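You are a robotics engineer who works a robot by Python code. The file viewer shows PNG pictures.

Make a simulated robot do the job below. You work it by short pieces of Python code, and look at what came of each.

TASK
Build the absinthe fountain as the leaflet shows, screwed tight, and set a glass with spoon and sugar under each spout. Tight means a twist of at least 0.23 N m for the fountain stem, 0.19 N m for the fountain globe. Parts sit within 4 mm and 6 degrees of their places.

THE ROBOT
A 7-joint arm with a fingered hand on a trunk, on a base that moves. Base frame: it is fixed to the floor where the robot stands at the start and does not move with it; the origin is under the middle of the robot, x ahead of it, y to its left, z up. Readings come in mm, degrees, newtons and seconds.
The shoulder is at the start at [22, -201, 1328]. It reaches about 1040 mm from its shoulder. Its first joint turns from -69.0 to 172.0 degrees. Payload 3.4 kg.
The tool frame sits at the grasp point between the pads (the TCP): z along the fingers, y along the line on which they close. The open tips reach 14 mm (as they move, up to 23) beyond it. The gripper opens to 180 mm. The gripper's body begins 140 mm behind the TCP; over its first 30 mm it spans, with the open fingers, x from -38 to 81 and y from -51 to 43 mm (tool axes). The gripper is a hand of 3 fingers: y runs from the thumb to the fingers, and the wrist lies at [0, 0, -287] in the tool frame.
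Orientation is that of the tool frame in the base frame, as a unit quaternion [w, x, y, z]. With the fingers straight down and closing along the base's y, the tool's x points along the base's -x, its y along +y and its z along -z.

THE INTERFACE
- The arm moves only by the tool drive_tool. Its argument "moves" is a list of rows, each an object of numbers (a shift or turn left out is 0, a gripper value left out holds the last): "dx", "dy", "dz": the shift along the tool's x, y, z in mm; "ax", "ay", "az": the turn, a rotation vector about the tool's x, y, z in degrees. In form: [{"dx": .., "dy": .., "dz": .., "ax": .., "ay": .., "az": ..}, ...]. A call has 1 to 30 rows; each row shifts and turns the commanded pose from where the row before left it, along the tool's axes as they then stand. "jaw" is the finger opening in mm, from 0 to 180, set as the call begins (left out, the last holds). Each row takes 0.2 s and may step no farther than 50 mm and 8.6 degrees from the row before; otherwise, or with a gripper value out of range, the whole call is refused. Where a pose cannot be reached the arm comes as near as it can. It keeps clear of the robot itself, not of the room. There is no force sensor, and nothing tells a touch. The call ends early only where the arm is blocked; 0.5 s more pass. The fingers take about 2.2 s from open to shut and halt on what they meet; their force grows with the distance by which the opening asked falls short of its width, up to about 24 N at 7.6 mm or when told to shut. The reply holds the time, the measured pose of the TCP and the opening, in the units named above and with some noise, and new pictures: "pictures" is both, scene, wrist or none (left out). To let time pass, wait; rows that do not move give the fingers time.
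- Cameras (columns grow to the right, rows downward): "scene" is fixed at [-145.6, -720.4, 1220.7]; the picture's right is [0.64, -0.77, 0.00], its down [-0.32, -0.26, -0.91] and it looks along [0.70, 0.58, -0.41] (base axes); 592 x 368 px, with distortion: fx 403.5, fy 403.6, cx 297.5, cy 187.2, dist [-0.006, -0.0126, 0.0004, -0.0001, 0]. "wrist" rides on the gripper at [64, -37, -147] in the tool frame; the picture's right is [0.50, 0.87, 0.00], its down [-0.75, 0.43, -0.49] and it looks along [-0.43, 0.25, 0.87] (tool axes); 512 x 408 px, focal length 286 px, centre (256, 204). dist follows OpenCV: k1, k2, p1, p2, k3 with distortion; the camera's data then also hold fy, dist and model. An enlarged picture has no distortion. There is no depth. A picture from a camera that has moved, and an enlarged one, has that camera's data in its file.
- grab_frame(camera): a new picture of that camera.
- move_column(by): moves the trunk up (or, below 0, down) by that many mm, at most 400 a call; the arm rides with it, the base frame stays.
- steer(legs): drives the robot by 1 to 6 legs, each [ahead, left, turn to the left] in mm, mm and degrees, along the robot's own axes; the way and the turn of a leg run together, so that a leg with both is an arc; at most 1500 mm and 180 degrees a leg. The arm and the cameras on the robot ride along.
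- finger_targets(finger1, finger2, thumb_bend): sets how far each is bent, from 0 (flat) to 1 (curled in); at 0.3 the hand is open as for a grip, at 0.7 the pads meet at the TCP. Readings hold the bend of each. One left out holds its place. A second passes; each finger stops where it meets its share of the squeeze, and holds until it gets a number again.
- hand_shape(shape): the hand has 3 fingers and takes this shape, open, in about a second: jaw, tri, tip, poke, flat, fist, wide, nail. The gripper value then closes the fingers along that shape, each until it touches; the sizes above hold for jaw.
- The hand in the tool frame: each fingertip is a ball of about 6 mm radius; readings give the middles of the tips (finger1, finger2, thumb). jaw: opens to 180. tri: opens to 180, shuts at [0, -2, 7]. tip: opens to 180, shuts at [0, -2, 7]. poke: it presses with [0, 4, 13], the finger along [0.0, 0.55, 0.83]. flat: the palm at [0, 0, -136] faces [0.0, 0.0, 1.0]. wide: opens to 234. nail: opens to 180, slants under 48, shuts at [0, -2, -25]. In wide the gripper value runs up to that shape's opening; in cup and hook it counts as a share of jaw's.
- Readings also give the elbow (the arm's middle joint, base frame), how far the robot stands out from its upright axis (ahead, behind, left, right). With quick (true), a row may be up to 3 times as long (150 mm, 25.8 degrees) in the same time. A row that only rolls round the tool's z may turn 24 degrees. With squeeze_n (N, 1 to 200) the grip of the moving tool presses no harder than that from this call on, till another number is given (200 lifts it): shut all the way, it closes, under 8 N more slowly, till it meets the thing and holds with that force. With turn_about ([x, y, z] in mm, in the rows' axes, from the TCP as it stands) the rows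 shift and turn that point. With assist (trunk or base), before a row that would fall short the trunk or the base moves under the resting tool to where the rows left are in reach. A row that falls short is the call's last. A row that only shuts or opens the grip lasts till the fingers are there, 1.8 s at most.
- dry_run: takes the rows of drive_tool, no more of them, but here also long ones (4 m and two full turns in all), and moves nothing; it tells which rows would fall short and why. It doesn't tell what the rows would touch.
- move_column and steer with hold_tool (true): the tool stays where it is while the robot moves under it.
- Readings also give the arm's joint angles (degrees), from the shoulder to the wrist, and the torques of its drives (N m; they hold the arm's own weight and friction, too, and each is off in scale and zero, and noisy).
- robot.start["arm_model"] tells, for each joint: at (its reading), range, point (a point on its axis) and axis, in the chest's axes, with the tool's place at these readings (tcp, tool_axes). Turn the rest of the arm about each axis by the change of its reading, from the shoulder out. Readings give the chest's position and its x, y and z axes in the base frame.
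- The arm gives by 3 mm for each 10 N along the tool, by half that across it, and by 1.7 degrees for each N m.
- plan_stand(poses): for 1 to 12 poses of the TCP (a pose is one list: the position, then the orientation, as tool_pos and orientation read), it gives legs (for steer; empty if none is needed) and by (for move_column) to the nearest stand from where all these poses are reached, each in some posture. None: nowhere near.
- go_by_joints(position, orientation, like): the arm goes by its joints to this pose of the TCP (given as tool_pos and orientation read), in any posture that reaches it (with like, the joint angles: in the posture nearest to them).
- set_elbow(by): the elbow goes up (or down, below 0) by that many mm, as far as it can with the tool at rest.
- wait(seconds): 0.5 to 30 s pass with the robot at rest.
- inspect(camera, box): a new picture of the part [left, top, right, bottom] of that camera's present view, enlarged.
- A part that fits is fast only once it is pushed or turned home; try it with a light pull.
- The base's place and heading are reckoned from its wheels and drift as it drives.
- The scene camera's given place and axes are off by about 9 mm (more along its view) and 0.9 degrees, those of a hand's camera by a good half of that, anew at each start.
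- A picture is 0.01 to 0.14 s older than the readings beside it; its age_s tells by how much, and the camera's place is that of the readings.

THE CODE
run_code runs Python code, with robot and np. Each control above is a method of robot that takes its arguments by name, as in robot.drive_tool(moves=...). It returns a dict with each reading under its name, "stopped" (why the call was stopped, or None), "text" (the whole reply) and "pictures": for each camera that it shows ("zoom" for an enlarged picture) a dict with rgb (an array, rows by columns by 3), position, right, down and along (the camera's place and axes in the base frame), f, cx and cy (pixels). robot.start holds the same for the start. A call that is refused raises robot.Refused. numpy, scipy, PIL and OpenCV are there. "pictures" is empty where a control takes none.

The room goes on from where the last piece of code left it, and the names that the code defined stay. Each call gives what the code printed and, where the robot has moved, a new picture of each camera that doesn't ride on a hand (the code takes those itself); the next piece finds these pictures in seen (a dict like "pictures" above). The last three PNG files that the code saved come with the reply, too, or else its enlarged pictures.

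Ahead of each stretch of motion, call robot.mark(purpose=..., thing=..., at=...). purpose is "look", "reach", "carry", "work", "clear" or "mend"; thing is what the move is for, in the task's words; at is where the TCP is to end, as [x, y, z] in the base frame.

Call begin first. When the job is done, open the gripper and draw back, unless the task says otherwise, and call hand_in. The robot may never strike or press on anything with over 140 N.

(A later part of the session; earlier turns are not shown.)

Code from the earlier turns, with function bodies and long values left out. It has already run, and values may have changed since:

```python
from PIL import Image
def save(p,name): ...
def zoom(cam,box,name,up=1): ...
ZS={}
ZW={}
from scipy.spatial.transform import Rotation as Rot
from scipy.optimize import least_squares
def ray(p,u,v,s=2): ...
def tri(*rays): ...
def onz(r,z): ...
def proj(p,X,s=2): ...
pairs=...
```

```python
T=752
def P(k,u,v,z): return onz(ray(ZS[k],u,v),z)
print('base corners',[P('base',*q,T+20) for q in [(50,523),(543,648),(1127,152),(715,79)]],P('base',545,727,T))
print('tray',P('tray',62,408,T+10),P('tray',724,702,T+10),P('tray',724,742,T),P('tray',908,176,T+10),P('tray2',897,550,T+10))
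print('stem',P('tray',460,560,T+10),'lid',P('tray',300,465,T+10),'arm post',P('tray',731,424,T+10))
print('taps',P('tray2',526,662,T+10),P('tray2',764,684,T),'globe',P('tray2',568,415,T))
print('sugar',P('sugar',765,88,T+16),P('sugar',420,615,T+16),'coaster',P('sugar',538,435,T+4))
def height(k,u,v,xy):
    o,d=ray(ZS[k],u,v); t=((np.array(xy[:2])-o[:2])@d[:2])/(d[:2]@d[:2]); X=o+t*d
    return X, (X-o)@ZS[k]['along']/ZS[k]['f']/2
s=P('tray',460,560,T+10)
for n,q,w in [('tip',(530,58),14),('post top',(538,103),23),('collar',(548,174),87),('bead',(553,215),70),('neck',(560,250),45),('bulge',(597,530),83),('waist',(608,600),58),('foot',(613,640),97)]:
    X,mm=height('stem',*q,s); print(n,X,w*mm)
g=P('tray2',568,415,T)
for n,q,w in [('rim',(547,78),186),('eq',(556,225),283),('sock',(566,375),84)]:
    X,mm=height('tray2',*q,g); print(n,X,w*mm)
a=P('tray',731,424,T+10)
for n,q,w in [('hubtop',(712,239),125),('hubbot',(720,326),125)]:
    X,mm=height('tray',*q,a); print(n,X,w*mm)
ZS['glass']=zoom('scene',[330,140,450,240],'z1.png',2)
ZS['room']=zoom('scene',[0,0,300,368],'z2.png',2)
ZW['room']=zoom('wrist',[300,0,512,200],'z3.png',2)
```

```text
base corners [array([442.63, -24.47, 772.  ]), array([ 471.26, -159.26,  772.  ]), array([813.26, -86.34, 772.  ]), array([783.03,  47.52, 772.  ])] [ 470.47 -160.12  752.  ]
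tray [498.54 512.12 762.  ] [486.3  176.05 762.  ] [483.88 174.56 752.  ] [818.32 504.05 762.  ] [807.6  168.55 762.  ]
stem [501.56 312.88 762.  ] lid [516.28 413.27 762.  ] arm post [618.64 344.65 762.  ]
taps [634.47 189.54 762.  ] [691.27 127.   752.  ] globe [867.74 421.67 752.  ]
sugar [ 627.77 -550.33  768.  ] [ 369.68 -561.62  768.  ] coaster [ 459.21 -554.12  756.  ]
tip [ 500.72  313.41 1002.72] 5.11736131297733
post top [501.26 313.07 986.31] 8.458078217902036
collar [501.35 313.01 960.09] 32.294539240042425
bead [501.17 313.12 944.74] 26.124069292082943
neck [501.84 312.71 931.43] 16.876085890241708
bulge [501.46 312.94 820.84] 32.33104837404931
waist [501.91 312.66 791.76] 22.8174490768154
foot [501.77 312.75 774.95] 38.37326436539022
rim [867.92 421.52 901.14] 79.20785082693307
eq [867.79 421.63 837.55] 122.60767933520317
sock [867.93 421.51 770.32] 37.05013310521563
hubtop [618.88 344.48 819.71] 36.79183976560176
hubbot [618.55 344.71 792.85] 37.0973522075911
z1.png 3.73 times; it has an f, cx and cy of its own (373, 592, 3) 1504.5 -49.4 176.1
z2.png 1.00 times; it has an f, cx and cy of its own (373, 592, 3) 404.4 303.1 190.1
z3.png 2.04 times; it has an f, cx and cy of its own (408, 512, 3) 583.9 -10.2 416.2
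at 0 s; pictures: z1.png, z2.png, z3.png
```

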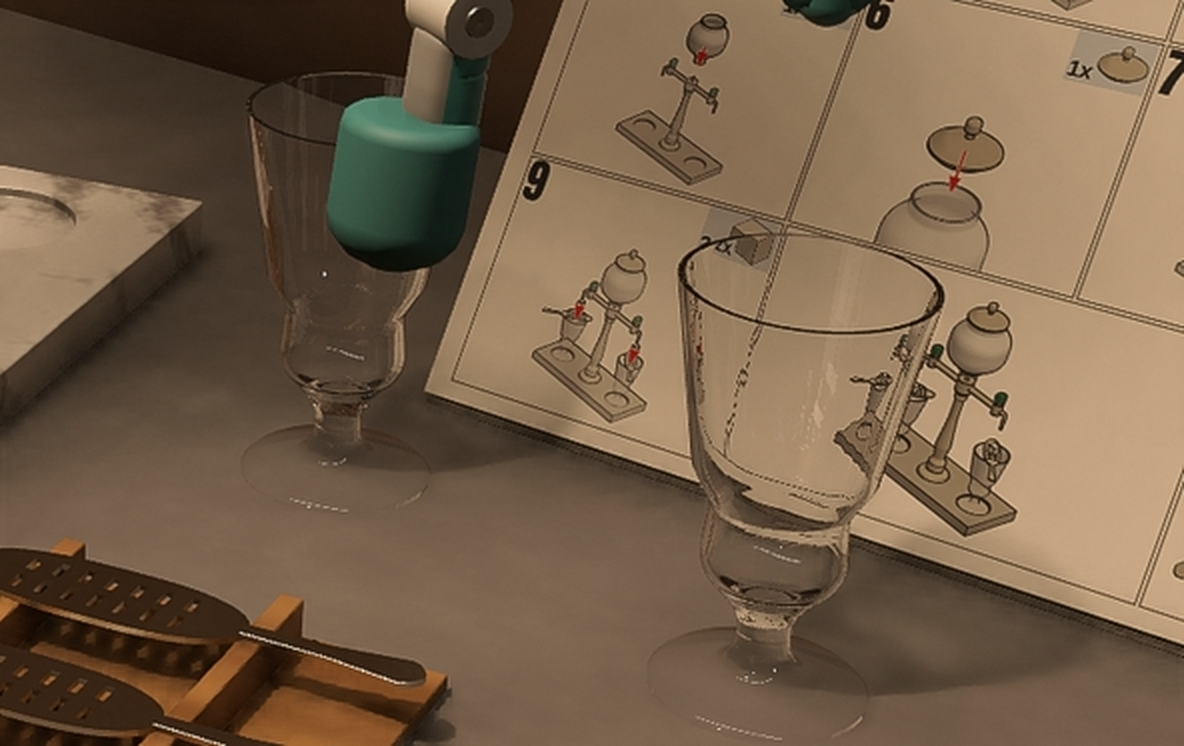

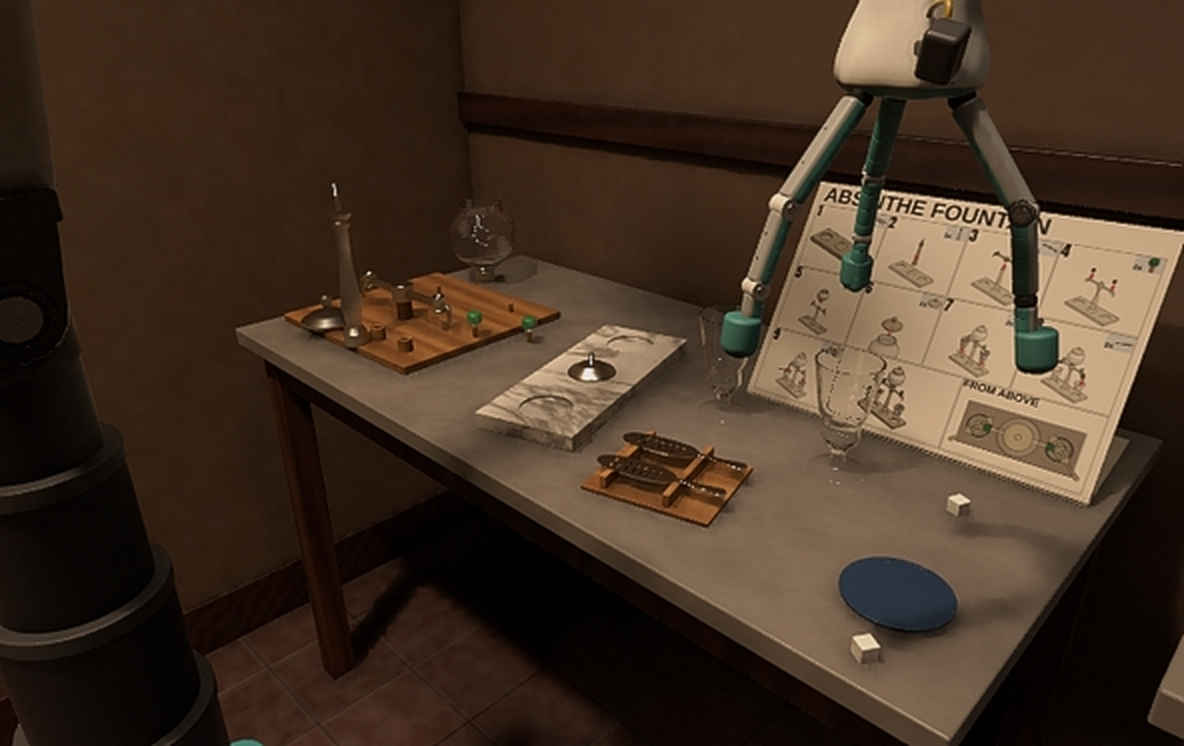

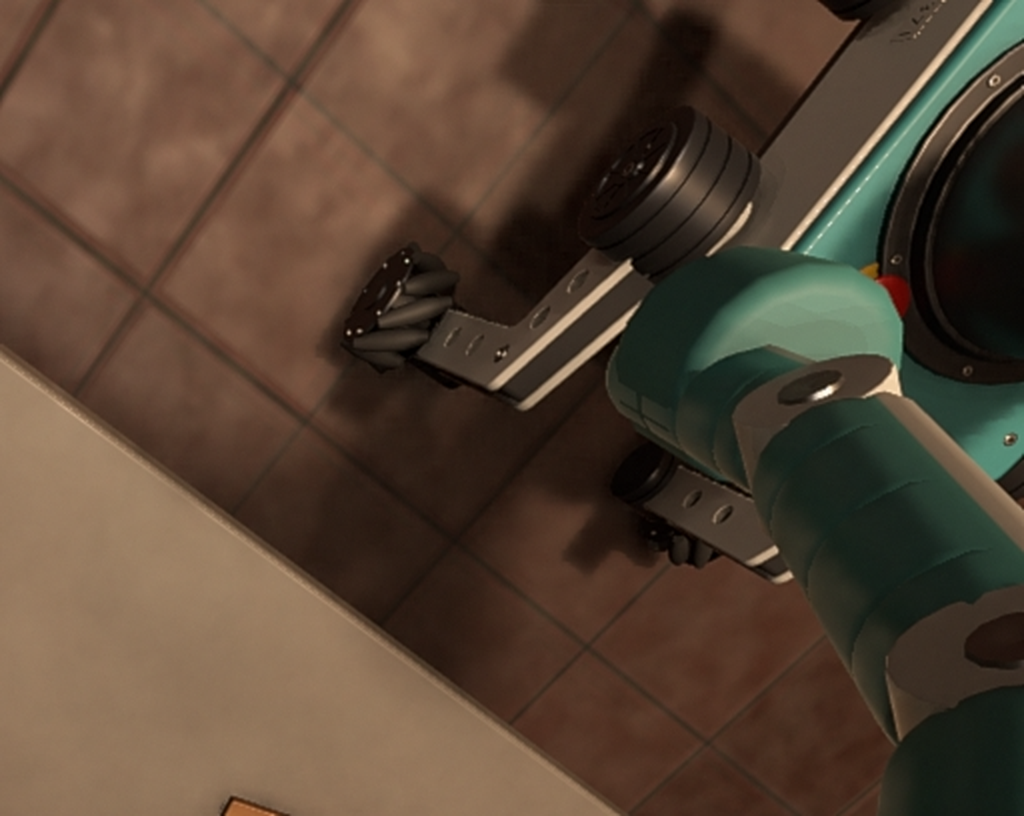

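```python
print('table',[P('room',*q,T) for q in [(236,329),(945,735),(1160,440),(520,255)]])
print('leaflet',[P('room',*q,T) for q in [(750,389),(1092,502)]])
print('glasses',P('glass',335,467,T+2),P('glass',760,687,T+2))
g=P('glass',760,687,T+2)
for n,q,w in [('rim',(811,283),266),('low',(785,470),186),('waist',(778,520),135),('bulb',(775,555),150),('stem',(763,630),52),('foot',(760,687),222)]:
    X,mm=height('glass',*q,g); print(n,X,w*mm)
AM=robot.start['arm_model']
Q0=np.array(AM['at']);RNG=np.array(AM['range']);PT=np.array(AM['point']);AX=np.array(AM['axis']);AX=AX/np.linalg.norm(AX,axis=1)[:,None]
TCP0=np.array(AM['tcp']);TA0=np.array(AM['tool_axes']).T
def fk(q,full=False):
    R=np.eye(3);t=np.zeros(3);pts=[];axs=[]
    for i in range(7):
        pts.append(R@PT[i]+t);axs.append(R@AX[i])
        Ri=Rot.from_rotvec(AX[i]*np.radians(q[i]-Q0[i])).as_matrix()
        t=t+R@(PT[i]-Ri@PT[i]);R=R@Ri
    if full: return R@TCP0+t,R@TA0,np.array(pts),np.array(axs)
    return R@TCP0+t,R@TA0
def qR(q): return Rot.from_quat([q[1],q[2],q[3],q[0]]).as_matrix()
def Rq(R):
    x=Rot.from_matrix(R).as_quat(); return [float(x[3]),float(x[0]),float(x[1]),float(x[2])]
def Rz(a): return Rot.from_euler('z',a,degrees=True).as_matrix()
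RD=np.diag([-1.,1,-1])
def down(yaw): return Rz(yaw)@RD
def pose(p,R): return [float(x) for x in p]+Rq(R)
print(robot.plan_stand(poses=[pose([501,313,930],down(0)),pose([625,-60,950],down(0)),pose([625,-60,1180],down(0)),pose([868,421,850],down(0)),pose([690,127,790],down(0))])['text'])
print(robot.plan_stand(poses=[pose([501,313,930],down(0)),pose([625,-60,950],down(0)),pose([625,-60,1180],down(0))])['text'])
```

```text
table [array([424.48, 537.54, 752.  ]), array([ 333.79, -637.87,  752.  ]), array([ 945.35, -687.38,  752.  ]), array([1037.95,  498.05,  752.  ])]
leaflet [array([ 757.14, -230.22,  752.  ]), array([ 740.  , -653.43,  752.  ])]
glasses [ 671.81 -239.88  754.  ] [ 626.44 -418.72  754.  ]
rim [ 626.06 -417.76  886.49] 75.60310474285673
low [ 625.98 -417.57  827.08] 54.380755864002595
waist [ 625.96 -417.51  810.61] 39.774973958168516
bulb [ 626.14 -417.96  799.02] 44.425453826472946
stem [ 625.94 -417.47  773.49] 15.585055096012267
foot [ 626.44 -418.72  754.  ] 67.09998731112522
legs: [[300.0, 225.0, 0.0], [0.0, 0.0, 30.0]]
by: 0.0
legs: [[75.0, 75.0, 0.0]]
by: 0.0
at 0 s; pictures: scene
```

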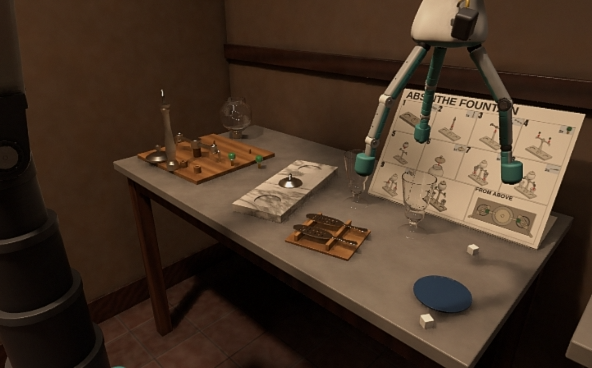

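```python
print('wall',[P('room',*q,0) for q in [(215,668),(400,578)]],'leg',P('room',338,675,0))
def ik(p,R,q0,chest=(0,0,1328,0),w=0.02,qref=None):
    Rc=Rz(chest[3]);pc=Rc.T@(np.array(p)-np.array(chest[:3]));Rt=Rc.T@R
    qref=q0 if qref is None else qref
    def f(q):
        t,Rr=fk(q)
        return np.r_[t-pc,Rot.from_matrix(Rr@Rt.T).as_rotvec()*300,w*(q-qref)]
    s=least_squares(f,np.clip(q0,RNG[:,0]+1.1,RNG[:,1]-1.1),bounds=(RNG[:,0]+1,RNG[:,1]-1),max_nfev=60)
    return s.x,np.linalg.norm(s.fun[:6])
tg={'stem':(501,313,960),'stud':(615,-68,990),'arm':(618,344,810),'tap':(690,127,785),'globe':(860,415,860),'globeP':(615,-68,1150),'lid':(516,413,805),'lidP':(615,-68,1220)}
for ch in [(150,330,1328,15),(170,400,1250,15),(150,450,1328,10),(180,380,1328,25)]:
    print(ch)
    for k,p in tg.items():
        q,e=ik(p,down(ch[3]+60),Q0,ch); print('  ',k,q.round(0),round(e,1))
```

```text
wall [array([320.55, 706.27,   0.  ]), array([743.38, 651.35,   0.  ])] leg [470.14 495.1    0.  ]
(150, 330, 1328, 15)
   stem [  72.   49.  -83.  126. -104.   91.  106.] 0.0
   stud [ 70.  97. -80. 104. -90.  79.  36.] 0.0
   arm [  63.   40.  -88.   95. -112.   77.   87.] 0.0
   tap [  59.   61.  -86.   87. -104.   66.   58.] 0.0
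   globe [  74.   11.  -83.   29. -100.   78.   47.] 0.0
   globeP [ 80.  96. -65. 102. -85. 104.  37.] 0.0
   lid [  60.   31.  -89.  104. -118.   82.  105.] 0.0
   lidP [ 53.  93. -28.  98. -84. 114.  37.] 0.1
(170, 400, 1250, 15)
   stem [ 78.  62. -78. 135. -92.  95. 103.] 0.0
   stud [ 75. 105. -76. 100. -86.  89.  25.] 0.0
   arm [  67.   53.  -85.  109. -107.   82.   87.] 0.0
   tap [ 62.  75. -84.  96. -99.  70.  52.] 0.0
   globe [ 78.  28. -83.  54. -99.  85.  55.] 0.0
   globeP [ 70. 100. -47.  93. -85. 114.  25.] 0.0
   lid [  65.   43.  -87.  120. -113.   87.  107.] 0.0
   lidP [ 35. 106. -12.  87. -76. 114.  23.] 0.0
(150, 450, 1328, 10)
   stem [  70.   65.  -82.  130. -103.   87.   94.] 0.0
   stud [ 70.  95. -80.  88. -87.  80.  22.] 0.0
   arm [  62.   51.  -87.   99. -111.   74.   81.] 0.0
   tap [ 58.  65. -85.  80. -99.  64.  45.] 0.0
   globe [  73.   21.  -84.   39. -100.   78.   48.] 0.0
   globeP [ 80.  94. -65.  86. -90. 105.  22.] 0.0
   lid [  58.   44.  -89.  112. -119.   79.  100.] 0.0
   lidP [ 17. 106.  -9.  82. -76. 100.  20.] 0.0
(180, 380, 1328, 25)
   stem [  68.   69.  -82.  139. -105.   87.  100.] 0.0
   stud [ 75. 119. -91. 106. -87.  74.  17.] 0.0
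   arm [  59.   59.  -88.  109. -113.   72.   83.] 0.0
   tap [  54.   81.  -90.   96. -100.   55.   48.] 0.0
   globe [  71.   39.  -83.   60. -100.   77.   51.] 0.0
   globeP [ 81. 120. -70. 105. -82. 100.  16.] 0.0
   lid [  56.   47.  -89.  118. -122.   79.  103.] 0.0
   lidP [ 81. 116. -59. 100. -81. 112.  17.] 0.0
at 0 s; pictures: none, as the robot has not moved
```

```python
ST=robot.start; STAND=0
PICS={}
def tag(p,cam):
    p['cam']=cam;p['stand']=STAND;p['tp']=np.array(ST['tool_pos'],float);p['tR']=qR(ST['orientation']);p['tips']=np.array(ST['fingertips']);return p
for k,p in ZS.items(): PICS['s0'+k]=tag(p,'scene')
for k,p in ZW.items(): PICS['w0'+k]=tag(p,'wrist')
def Z(name,cam,box,f=None):
    r=robot.inspect(camera=cam,box=[int(round(b)) for b in box]); p=tag(r['pictures']['zoom'],cam); PICS[name]=p
    if f: show(name,f)
    return p
def G(name,cam='wrist',f=None):
    r=robot.grab_frame(camera=cam); p=tag(r['pictures'][cam],cam); PICS[name]=p
    if f: show(name,f)
    return p
def img2(name):
    im=Image.fromarray(np.asarray(PICS[name]['rgb']).astype(np.uint8)); return im.resize((im.width*2,im.height*2),Image.BICUBIC)
def show(name,f): img2(name).save(f)
Z('w0sugar','wrist',[130,30,330,260],'z1.png')
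Z('w0glass','wrist',[200,225,360,385],'z2.png')
Z('s0hand','scene',[340,0,540,190],'z3.png')
G('w0full');G('s0full','scene')
Z('w0cubeA','wrist',[196,68,278,134]);Z('w0cubeB','wrist',[134,199,216,265]);
```

```text
at 0 s; pictures: z1.png, z2.png, z3.png
```

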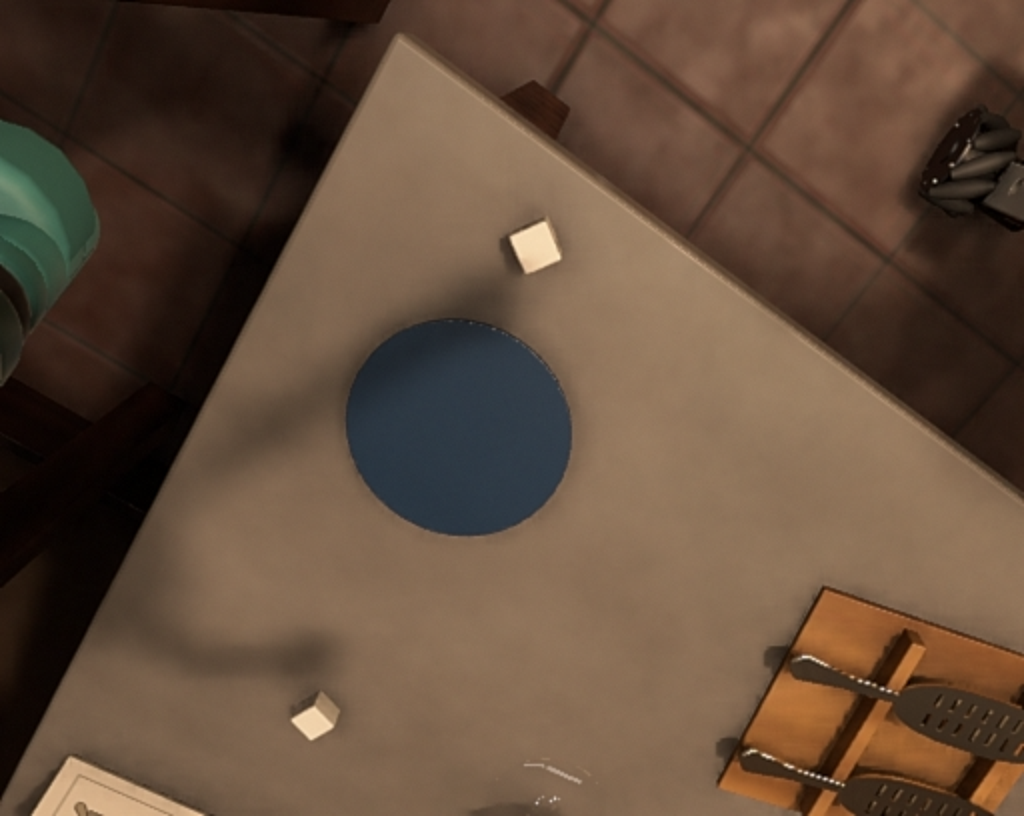

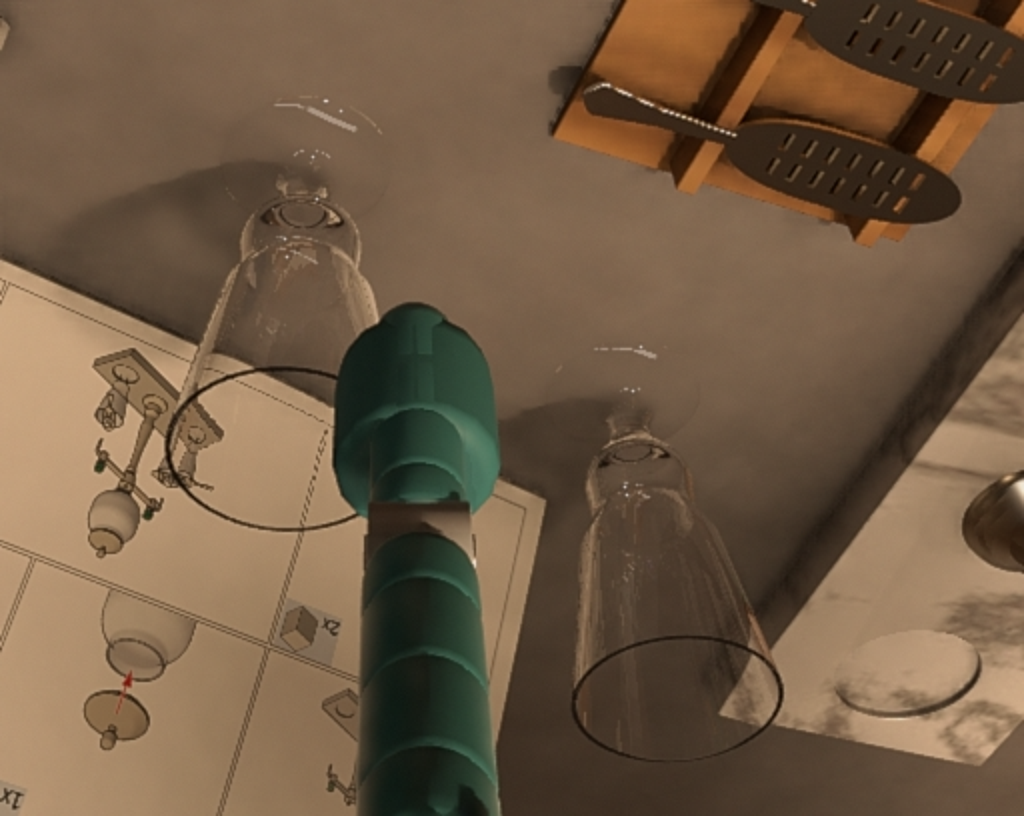

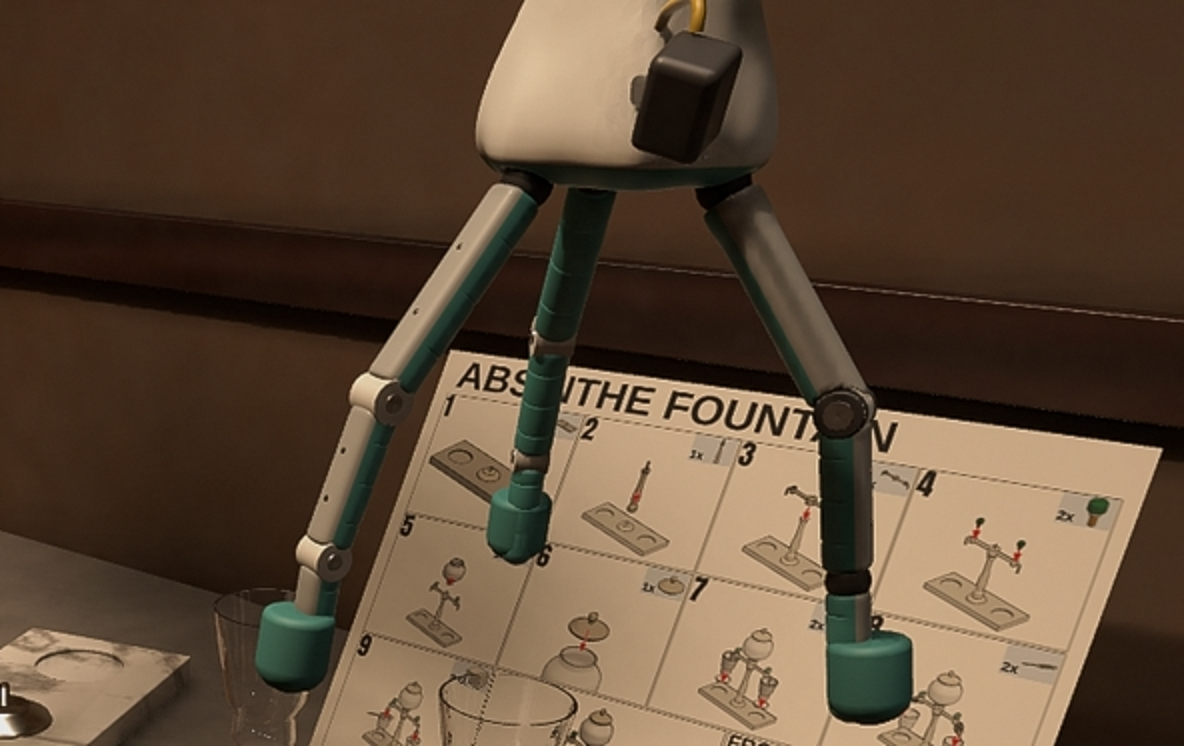

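```python
def upd(r):
    global ST
    ST=r
    print('t',r['clock'],'stop',r['stopped'],'tcp',r['tool_pos'],'ypr',Rot.from_matrix(qR(r['orientation'])@RD.T).as_euler('ZYX',degrees=True).round(2),'gap',r['finger_gap'])
    print('  q',r['joint angles'],'tau',r['joint torques'])
    return r
robot.mark(purpose='reach',thing='fountain stem',at=[688,-50,1030])
r=upd(robot.steer(legs=[[224,287,20]])); print(r['text'])
STAND=1
G('w1full',f='z1.png')
```

```text
t 3.0 stop None tcp [695.5, -40.5, 1029.3] ypr [20.51 -0.02  0.11] gap 179.6
  q [72.7, 97.0, -75.3, 102.6, -88.8, 86.9, 95.8] tau [6.44, 3.8, 7.65, 0.48, 0.79, 0.23, 0.1]
clock: 3.0
tool_pos: [695.5, -40.5, 1029.3]
orientation: [0.0, -0.178, 0.984, 0.001]
finger_gap: 179.6
shape: jaw
bend: [0.3, 0.3, 0.3]
fingertips: [[83.0, 48.1, 6.5], [-82.5, 47.6, 7.6], [0.3, -95.4, 7.4]]
joint angles: [72.7, 97.0, -75.3, 102.6, -88.8, 86.9, 95.8]
joint torques: [6.44, 3.8, 7.65, 0.48, 0.79, 0.23, 0.1]
elbow: [385.6, -222.2, 1341.3]
trunk travel left (down, up): [-434.0, 109.0]
robot x, y, heading: [178.5, 327.4, 20.2]
stands out: [452.0, 285.0, 255.0, 666.0]
chest position: [180.8, 317.7, 1327.1]
chest axes: [[0.9368, 0.3497, -0.0082], [-0.3497, 0.9369, 0.0064], [0.01, -0.0031, 0.9999]]
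at 3 s; pictures: scene, z1.png
```

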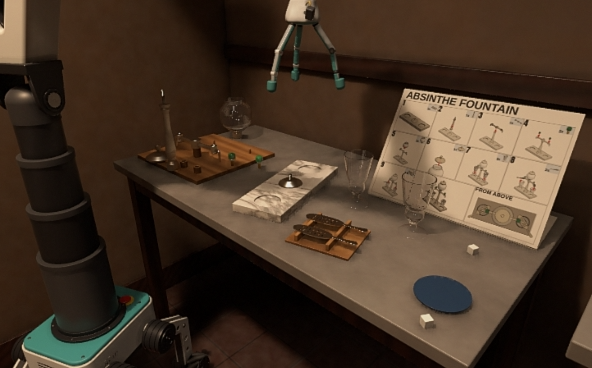

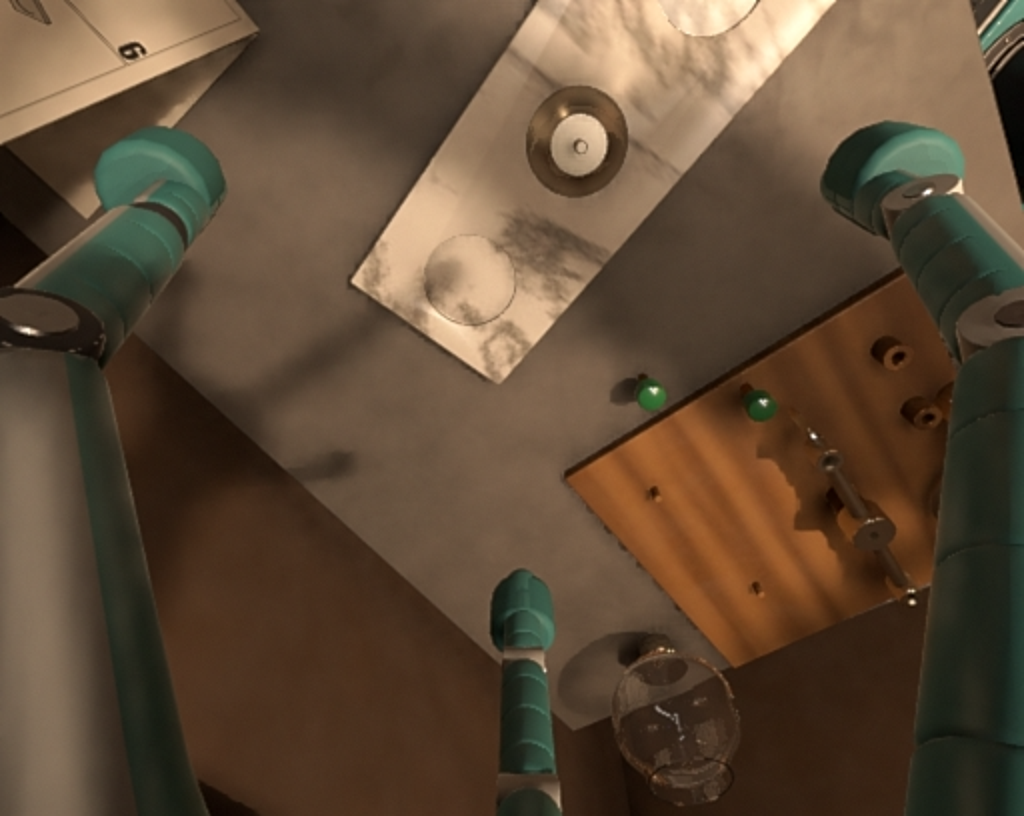

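```python
Z('w1base','wrist',[165,10,385,200],'z1.png')
Z('w1tray','wrist',[275,160,485,340],'z2.png')
Z('w1stud','wrist',[248,38,332,106],'z3.png')
Z('w1globe','wrist',[270,305,400,408]);Z('w1leaf','wrist',[0,0,150,120])
Z('s1hand','scene',[255,10,360,100])
```

```text
at 3 s; pictures: z1.png, z2.png, z3.png
```

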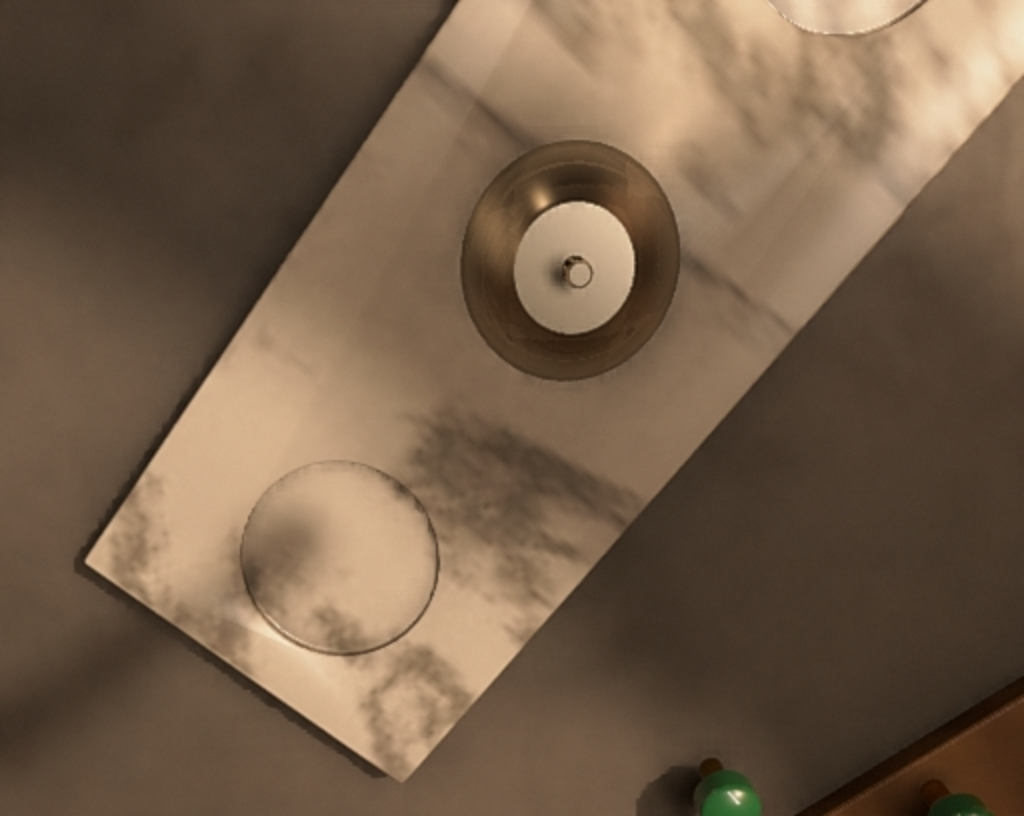

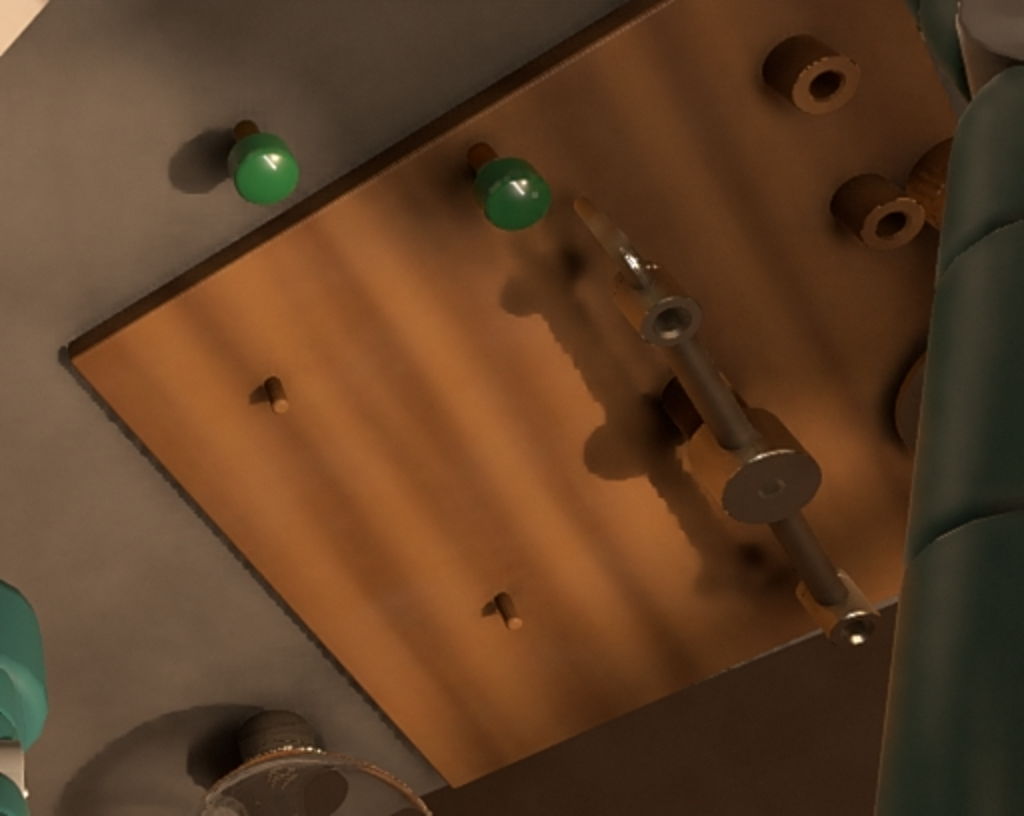

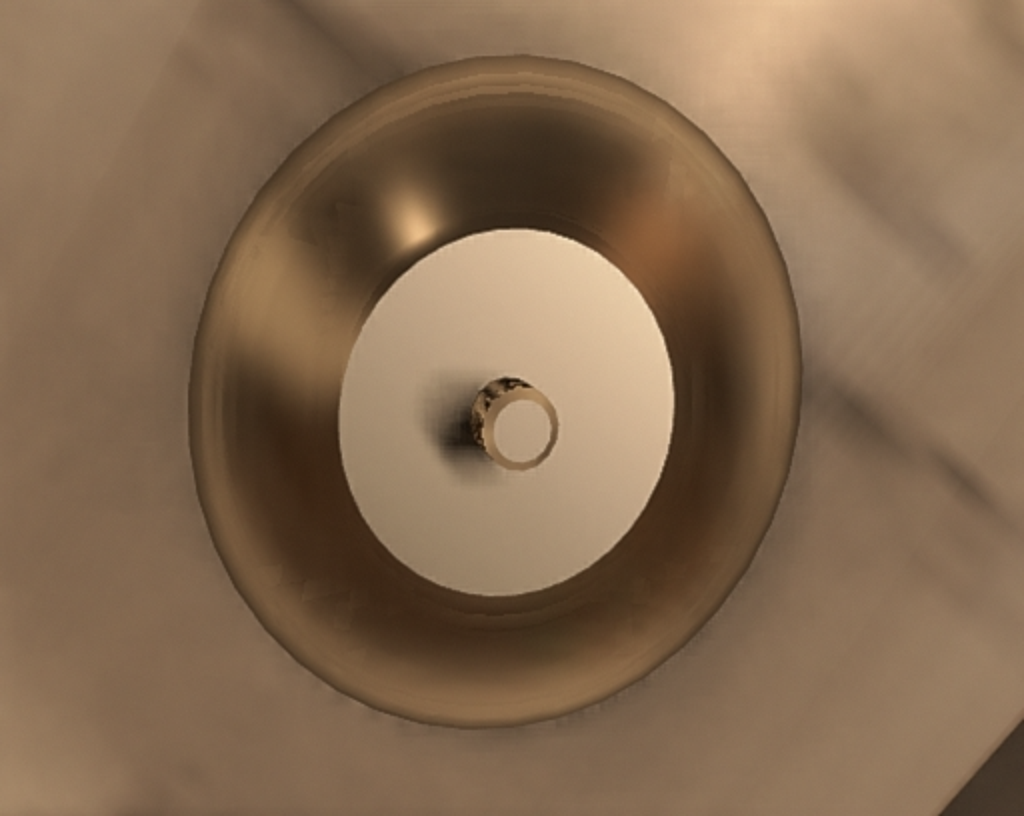

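```python
show('w1globe','z1.png');show('w1leaf','z2.png');show('s1hand','z3.png')
```

```text
at 3 s; pictures: z1.png, z2.png, z3.png
```

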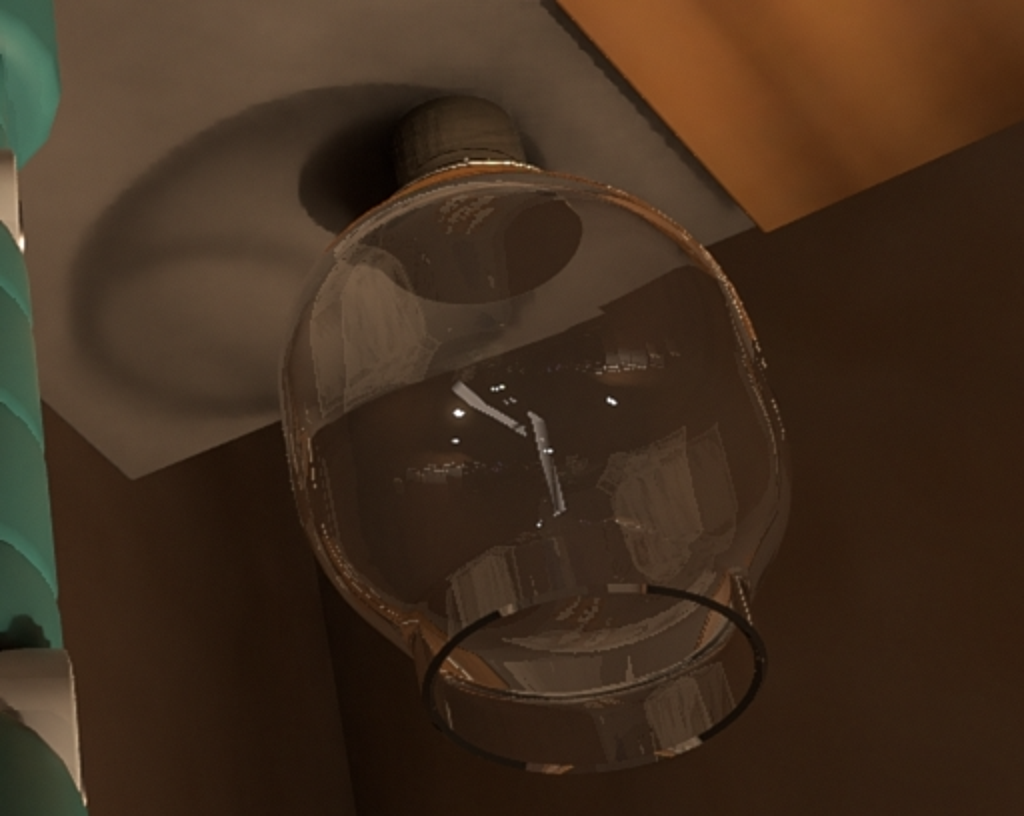

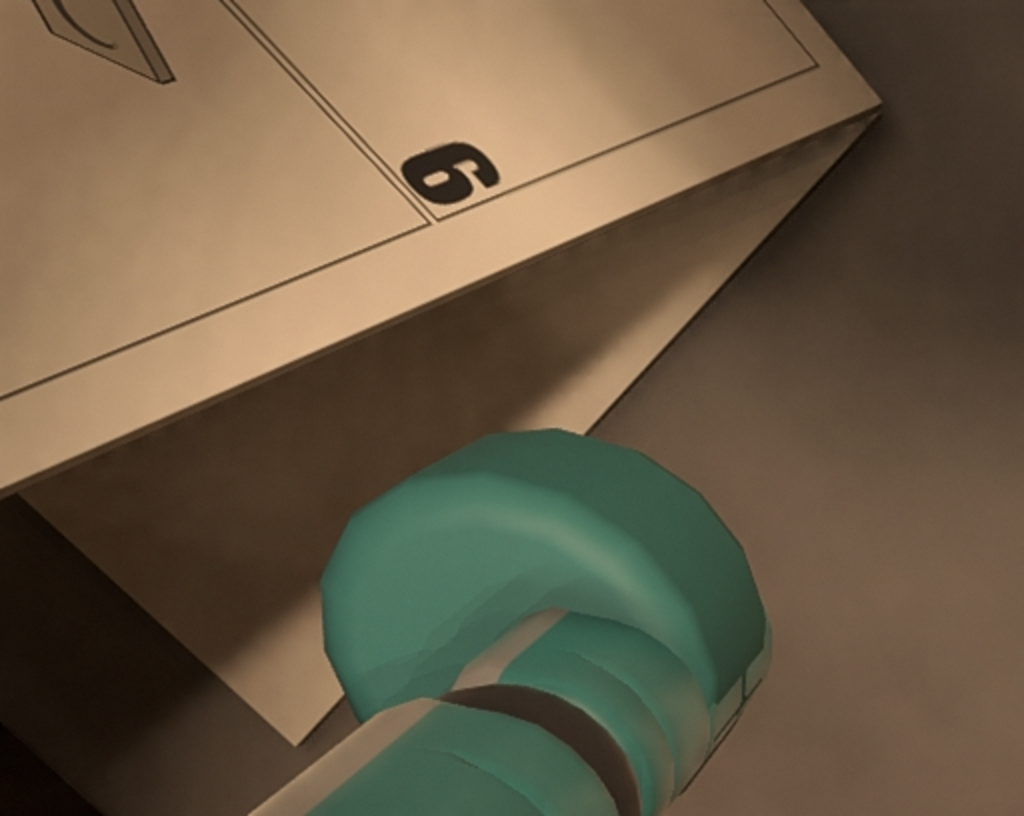

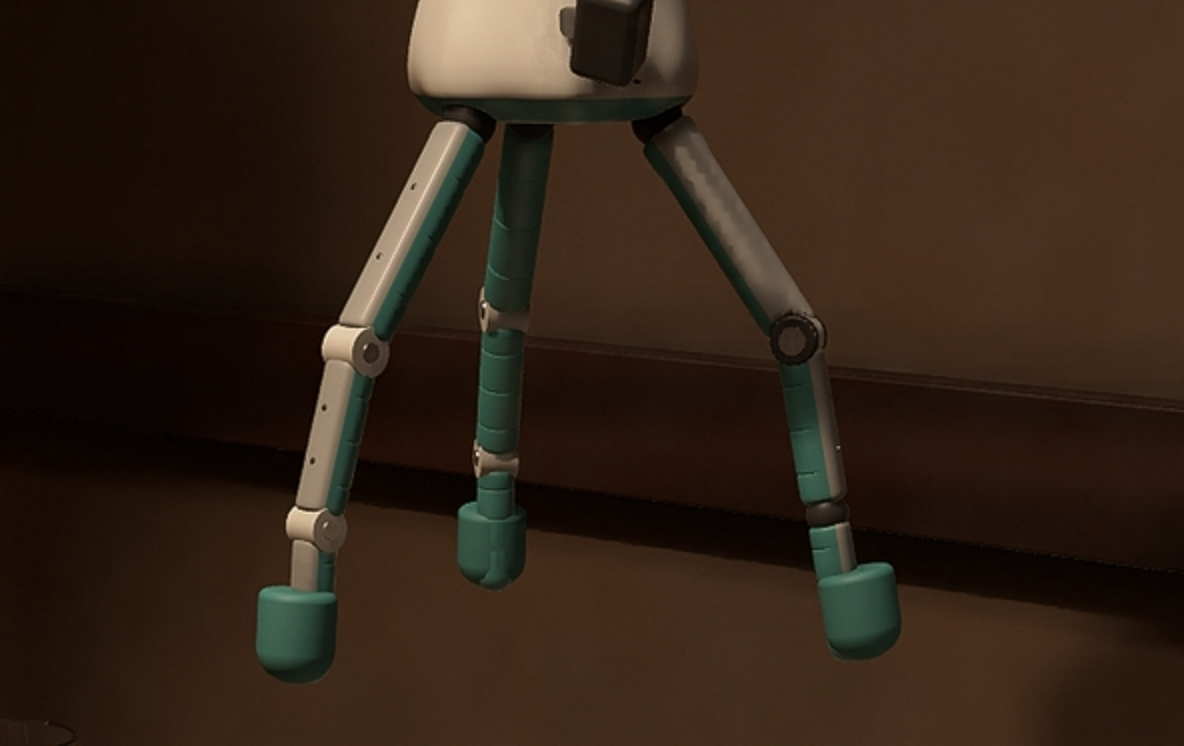

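```python
for k in PICS:
    if k[0]=='w': print(k,PICS[k]['position'],np.round(PICS[k]['along'],4).tolist())
OBS=[]
def ob(pic,**kw):
    for n,uv in kw.items(): OBS.append((pic,n,np.array(uv,float)))
ob('s0base',b1=(50,523),b2=(543,648),b3=(1127,152),b4=(715,79),b2b=(545,727),stud=(640,224),boss=(641,279),rn=(408,497),rf=(838,176))
ob('w0base',b1=(897,190),b2=(540,90),b3=(78,700),b4=(376,757),stud=(473,537),b2b=(514,50))
ob('w1base',b3=(85,562),b4=(403,782))
ob('w1stud',stud=(522,430),boss=(507,412))
ob('w1tray',tfr=(72,361),tfl=(455,787),peg1=(281,405),peg2=(515,623),so1=(826,85),so2=(894,224),h1=(671,320),hub=(771,486),h2=(857,627))
ob('s0tray',tfl=(908,176),so1=(726,538),so2=(577,478),h1=(912,305),hub=(712,239),h2=(531,177),peg2=(913,245))
ob('s0tray2',tfr=(897,550),peg1=(679,518),peg2=(363,440))
ob('s0spoons',r1=(58,446),r2=(806,676),r3=(1075,339),r4=(203,397),r5=(577,508),r6=(845,217))
ob('w0spoons',r1=(958,315),r2=(326,97),r3=(70,573),r4=(862,338),r5=(540,230),r6=(277,662))
ob('s0sugar',cA=(419,615),cB=(765,87),coaster=(535,428))
ob('w0sugar',cA=(535,246),cB=(314,720),tnr=(399,37))
ob('s0glass',lf1=(426,392),lf2=(452,381))
ob('w1leaf',lf1=(882,102),lf2=(818,66))
ob('w0glass',lf1=(546,500),lf2=(526,508))
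ob('w1globe',tabfl=(134,480)); ob('s0tray2',tabfl=(724,306))
OBS=[o for o in OBS if o[1] not in('rn','rf','coaster','tnr')]
# wrist mount: nominal camera axes are read per picture; unknown offsets in the camera frame
CAL={'w':np.zeros(6),'s':np.zeros(6),'st':{0:np.zeros(3),1:np.zeros(3)},'pp':{}}
REF=1; STC={0:np.array([0,0,0.]),1:np.array([178.5,327.4,0])}
def key(p): return (p['stand'],)+tuple(np.round(p['tp'],1))
def cam(name,C=None):
    C=C or CAL; p=PICS[name] if isinstance(name,str) else name
    R=np.array([p['right'],p['down'],p['along']],float).T; U,_,Vt=np.linalg.svd(R);R=U@Vt; o=np.array(p['position'],float)
    d=C['w'] if p['cam']=='wrist' else C['s']
    o=o+R@d[:3]; R=R@Rot.from_rotvec(np.radians(d[3:])).as_matrix()
    if p['cam']=='wrist':
        e=C['pp'].get(key(p))
        if e is not None: o=o+e[:3]; R=Rot.from_rotvec(np.radians(e[3:])).as_matrix()@R
        s=C['st'][p['stand']]; c=STC[p['stand']]; Rs=Rz(s[2])
        o=Rs@(o-c)+c+np.array([s[0],s[1],0]); R=Rs@R
    return dict(position=o,right=R[:,0],down=R[:,1],along=R[:,2],f=p['f'],cx=p['cx'],cy=p['cy'])
X={}
HOR=[['b1','b2','b3','b4'],['tfr','tfl'],['so1','so2'],['peg1','peg2'],['h1','h2'],['r1','r2','r3'],['r4','r5','r6'],['cA','cB'],['b2b','tabfl']]
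def BA(verbose=True):
    global CAL
    cnt={}
    for p,n,uv in OBS: cnt.setdefault(n,[]).append((p,uv))
    names=[n for n in cnt if len(cnt[n])>1]
    for n in names:
        if n not in X: X[n]=tri(*[ray(cam(p),*uv) for p,uv in cnt[n]])[0]
    obs=[o for o in OBS if o[1] in names]; pics=sorted({o[0] for o in obs})
    sts=[s for s in CAL['st'] if s!=REF]; keys=sorted({key(PICS[p]) for p in pics if PICS[p]['cam']=='wrist'})
    def unpack(x):
        C={'w':x[:6],'s':x[6:12],'st':{REF:np.zeros(3)},'pp':{}};i=12
        for s in sts: C['st'][s]=x[i:i+3];i+=3
        for k in keys: C['pp'][k]=x[i:i+6];i+=6
        return C,{n:x[i+3*j:i+3*j+3] for j,n in enumerate(names)}
    x0=np.concatenate([CAL['w'],CAL['s']]+[CAL['st'][s] for s in sts]+[CAL['pp'].get(k,np.zeros(6)) for k in keys]+[X[n] for n in names])
    def f(x):
        C,Y=unpack(x);cs={p:cam(p,C) for p in pics}
        r=[(proj(cs[p],Y[n])-uv)/1.5 for p,n,uv in obs]
        r+=[C['w']/np.array([3,3,3,.4,.4,.4]),C['s']/np.array([8,8,10,.7,.7,.7])]
        r+=[C['st'][s]/np.array([8,8,1]) for s in sts]+[C['pp'][k]/np.array([.3,.3,.3,.05,.05,.05]) for k in keys]
        for h in HOR:
            z=np.array([Y[n][2] for n in h if n in Y])
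            if len(z)>1: r.append((z-z.mean())/.3)
        return np.concatenate(r)
    s=least_squares(f,x0,loss='soft_l1',x_scale='jac',max_nfev=40);C,Y=unpack(s.x);CAL=C;X.update(Y)
    cov=np.linalg.inv(s.jac.T@s.jac);sd=np.sqrt(np.diag(cov));SC,SY=unpack(sd)
    if verbose:
        print('cost',s.cost,len(obs),'w',C['w'],'sd',SC['w']);print('s',C['s'],'st',C['st'])
        print('pp',np.array([C['pp'][k] for k in keys]))
        for n in names: print(n,Y[n],SY[n])
        for (p,n,uv),e in zip(obs,s.fun[:2*len(obs)].reshape(-1,2)*1.5):
            if np.linalg.norm(e)>2.5: print('  res',p,n,e)
BA()
```

```text
w0base [ 297.2 -563.8 1175.3] [0.4254, 0.2477, -0.8704]
w0spoons [ 297.2 -563.8 1175.3] [0.4254, 0.2477, -0.8704]
w0leaf [ 297.2 -563.8 1175.3] [0.4254, 0.2477, -0.8704]
w0room [ 297.2 -563.8 1175.3] [0.4254, 0.2477, -0.8704]
w0sugar [ 297.2 -563.8 1175.3] [0.4254, 0.2477, -0.8704]
w0glass [ 297.2 -563.8 1175.3] [0.4254, 0.2477, -0.8704]
w0full [ 297.2 -563.8 1175.3] [0.4254, 0.2477, -0.8704]
w0cubeA [ 297.2 -563.8 1175.3] [0.4254, 0.2477, -0.8704]
w0cubeB [ 297.2 -563.8 1175.3] [0.4254, 0.2477, -0.8704]
w1full [ 647.3  -98.2 1175.2] [0.3117, 0.379, -0.8714]
w1base [ 647.3  -98.2 1175.2] [0.3117, 0.379, -0.8714]
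w1tray [ 647.3  -98.2 1175.2] [0.3117, 0.379, -0.8714]
w1stud [ 647.3  -98.2 1175.2] [0.3117, 0.379, -0.8714]
w1globe [ 647.3  -98.2 1175.2] [0.3117, 0.379, -0.8714]
w1leaf [ 647.3  -98.2 1175.2] [0.3117, 0.379, -0.8714]
cost 13.950258316695601 60 w [-0.3   0.48 -0.86  0.    0.09  0.14] sd [2.91 3.01 3.11 0.16 0.22 0.27]
s [-1.91  7.95  8.46 -0.04 -0.14  0.06] st {1: array([0., 0., 0.]), 0: array([ 2.4 , -6.65,  0.45])}
pp [[ 0.   -0.01 -0.05 -0.01 -0.    0.  ]
 [-0.    0.    0.06  0.01  0.   -0.  ]]
b1 [447.68 -12.65 757.25] [3.68 3.6  5.84]
b2 [ 476.39 -148.95  757.26] [3.46 3.23 5.84]
b3 [820.16 -75.71 757.21] [4.32 3.39 5.84]
b4 [790.49  60.3  757.15] [4.19 3.92 5.84]
b2b [ 476.37 -148.91  736.62] [3.58 3.33 6.11]
stud [634.33 -43.45 784.42] [3.38 3.16 5.54]
boss [633.99 -43.74 768.92] [3.4  3.16 5.68]
tfr [809.66 177.47 749.4 ] [4.59 4.87 5.96]
tfl [821.1  515.41 749.38] [5.54 8.35 5.97]
peg1 [752.54 238.59 764.66] [4.35 5.32 5.79]
peg2 [738.76 410.51 764.74] [4.75 7.05 5.79]
so1 [531.88 237.91 768.62] [4.04 5.09 5.71]
so2 [534.2  307.95 768.64] [4.24 5.79 5.71]
h1 [617.98 259.01 807.64] [3.96 5.35 5.36]
hub [621.38 354.47 807.15] [4.24 6.33 5.38]
h2 [624.45 448.09 807.59] [4.54 7.31 5.37]
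r1 [ 422.82 -209.08  739.87] [3.78 3.46 6.04]
r2 [ 448.32 -357.01  739.96] [3.78 4.22 6.04]
r3 [ 576.39 -334.52  739.97] [3.49 4.   6.04]
r4 [ 432.69 -235.73  756.07] [3.72 3.53 5.88]
r5 [ 445.76 -309.91  756.06] [3.72 3.9  5.88]
r6 [ 564.06 -289.17  756.08] [3.4  3.7  5.88]
cA [ 377.06 -553.89  751.12] [4.55 6.03 5.99]
cB [ 637.26 -542.22  751.23] [4.31 5.82 6.  ]
lf1 [ 750.22 -223.52  740.18] [3.82 3.48 5.96]
lf2 [ 753.3  -232.69  746.19] [3.83 3.52 5.9 ]
tabfl [1048.    513.08  736.59] [7.45 8.81 6.12]
  res w0base b3 [ 6.43 -0.29]
  res w0sugar cA [ 3.29 -0.28]
at 3 s; pictures: none, as the robot has not moved
```

```python
from scipy.spatial.transform import Slerp
from scipy.interpolate import PchipInterpolator
CP=np.array(ST['tool_pos'],float); CR=qR(ST['orientation'])
def plan(wps,step=40,ang=8.3,ease=True,p0=None,R0=None):
    p0=CP if p0 is None else p0; R0=CR if R0 is None else R0
    Ps=[np.array(p0,float)]+[np.array(w[0],float) for w in wps]; Rs=[R0]
    for w in wps: Rs.append(Rs[-1] if len(w)<2 or w[1] is None else w[1])
    L=[0]
    for i in range(1,len(Ps)):
        st=wps[i-1][2] if len(wps[i-1])>2 else step
        L.append(L[-1]+max(np.linalg.norm(Ps[i]-Ps[i-1])/st,np.degrees(Rot.from_matrix(Rs[i-1].T@Rs[i]).magnitude())/ang,1e-3))
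    L=np.array(L); sl=Slerp(L,Rot.from_matrix(np.array(Rs)))
    pi=PchipInterpolator(L,np.array(Ps)) if len(Ps)>2 else (lambda t:Ps[0]+(Ps[1]-Ps[0])*t/L[-1])
    n=max(1,int(np.ceil(L[-1]+(1 if ease and L[-1]>2 else 0))))
    while True:
        w=np.ones(n)
        if ease and n>3: w[0]=w[-1]=.5
        ts=np.minimum(np.cumsum(w)/w.sum()*L[-1],L[-1])
        poses=[(np.array(pi(t)),sl(t).as_matrix()) for t in ts]
        rows=torows(poses,p0,R0)
        if max(np.linalg.norm([r['dx'],r['dy'],r['dz']]) for r in rows)<49.5 and max(np.linalg.norm([r['ax'],r['ay'],r['az']]) for r in rows)<8.55: return rows,poses
        n+=1
def torows(poses,p,R):
    rows=[]
    for p2,R2 in poses:
        d=R.T@(p2-p);a=np.degrees(Rot.from_matrix(R.T@R2).as_rotvec())
        rows.append(dict(zip(['dx','dy','dz','ax','ay','az'],[round(float(x),3) for x in np.r_[d,a]])));p,R=p2,R2
    return rows
def run(rows,poses,**kw):
    global CP,CR
    for i in range(0,len(rows),30):
        r=robot.drive_tool(moves=rows[i:i+30],**kw); CP,CR=poses[min(i+30,len(rows))-1]
        if r['stopped']: break
    upd(r)
    print('  err',np.array(r['tool_pos'])-CP,np.degrees(Rot.from_matrix(qR(r['orientation'])@CR.T).as_rotvec()),'rows',len(rows))
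    if r['stopped']: print(r['text'])
    return r
def go(wps,step=40,ang=8.3,ease=True,dry=False,**kw):
    rows,poses=plan(wps,step,ang,ease)
    if dry: print(len(rows),robot.dry_run(moves=rows[:30])['text']);return
    return run(rows,poses,**kw)
go([((600,140,1040),down(85)),((508,322,1035),down(150))],dry=True)
robot.mark(purpose='reach',thing='fountain stem',at=[508,322,950])
go([((600,140,1040),down(85))])
G('w2full',f='z1.png')
```

```text
17 every row is in reach
fingertips at the last pose, as now bent (base frame): [[554.0, 239.0, 1029.0], [411.0, 323.0, 1029.0], [555.0, 406.0, 1029.0]]
t 6.1 stop None tcp [600.0, 139.9, 1039.9] ypr [84.89  0.08 -0.08] gap 179.6
  q [71.7, 83.6, -69.5, 126.8, -90.9, 93.0, 68.4] tau [8.62, 2.85, 6.81, -0.02, 0.92, 0.24, 0.14]
  err [ 0.  -0.1 -0.1] [-0.08 -0.08 -0.11] rows 9
at 6 s; pictures: scene, z1.png
```

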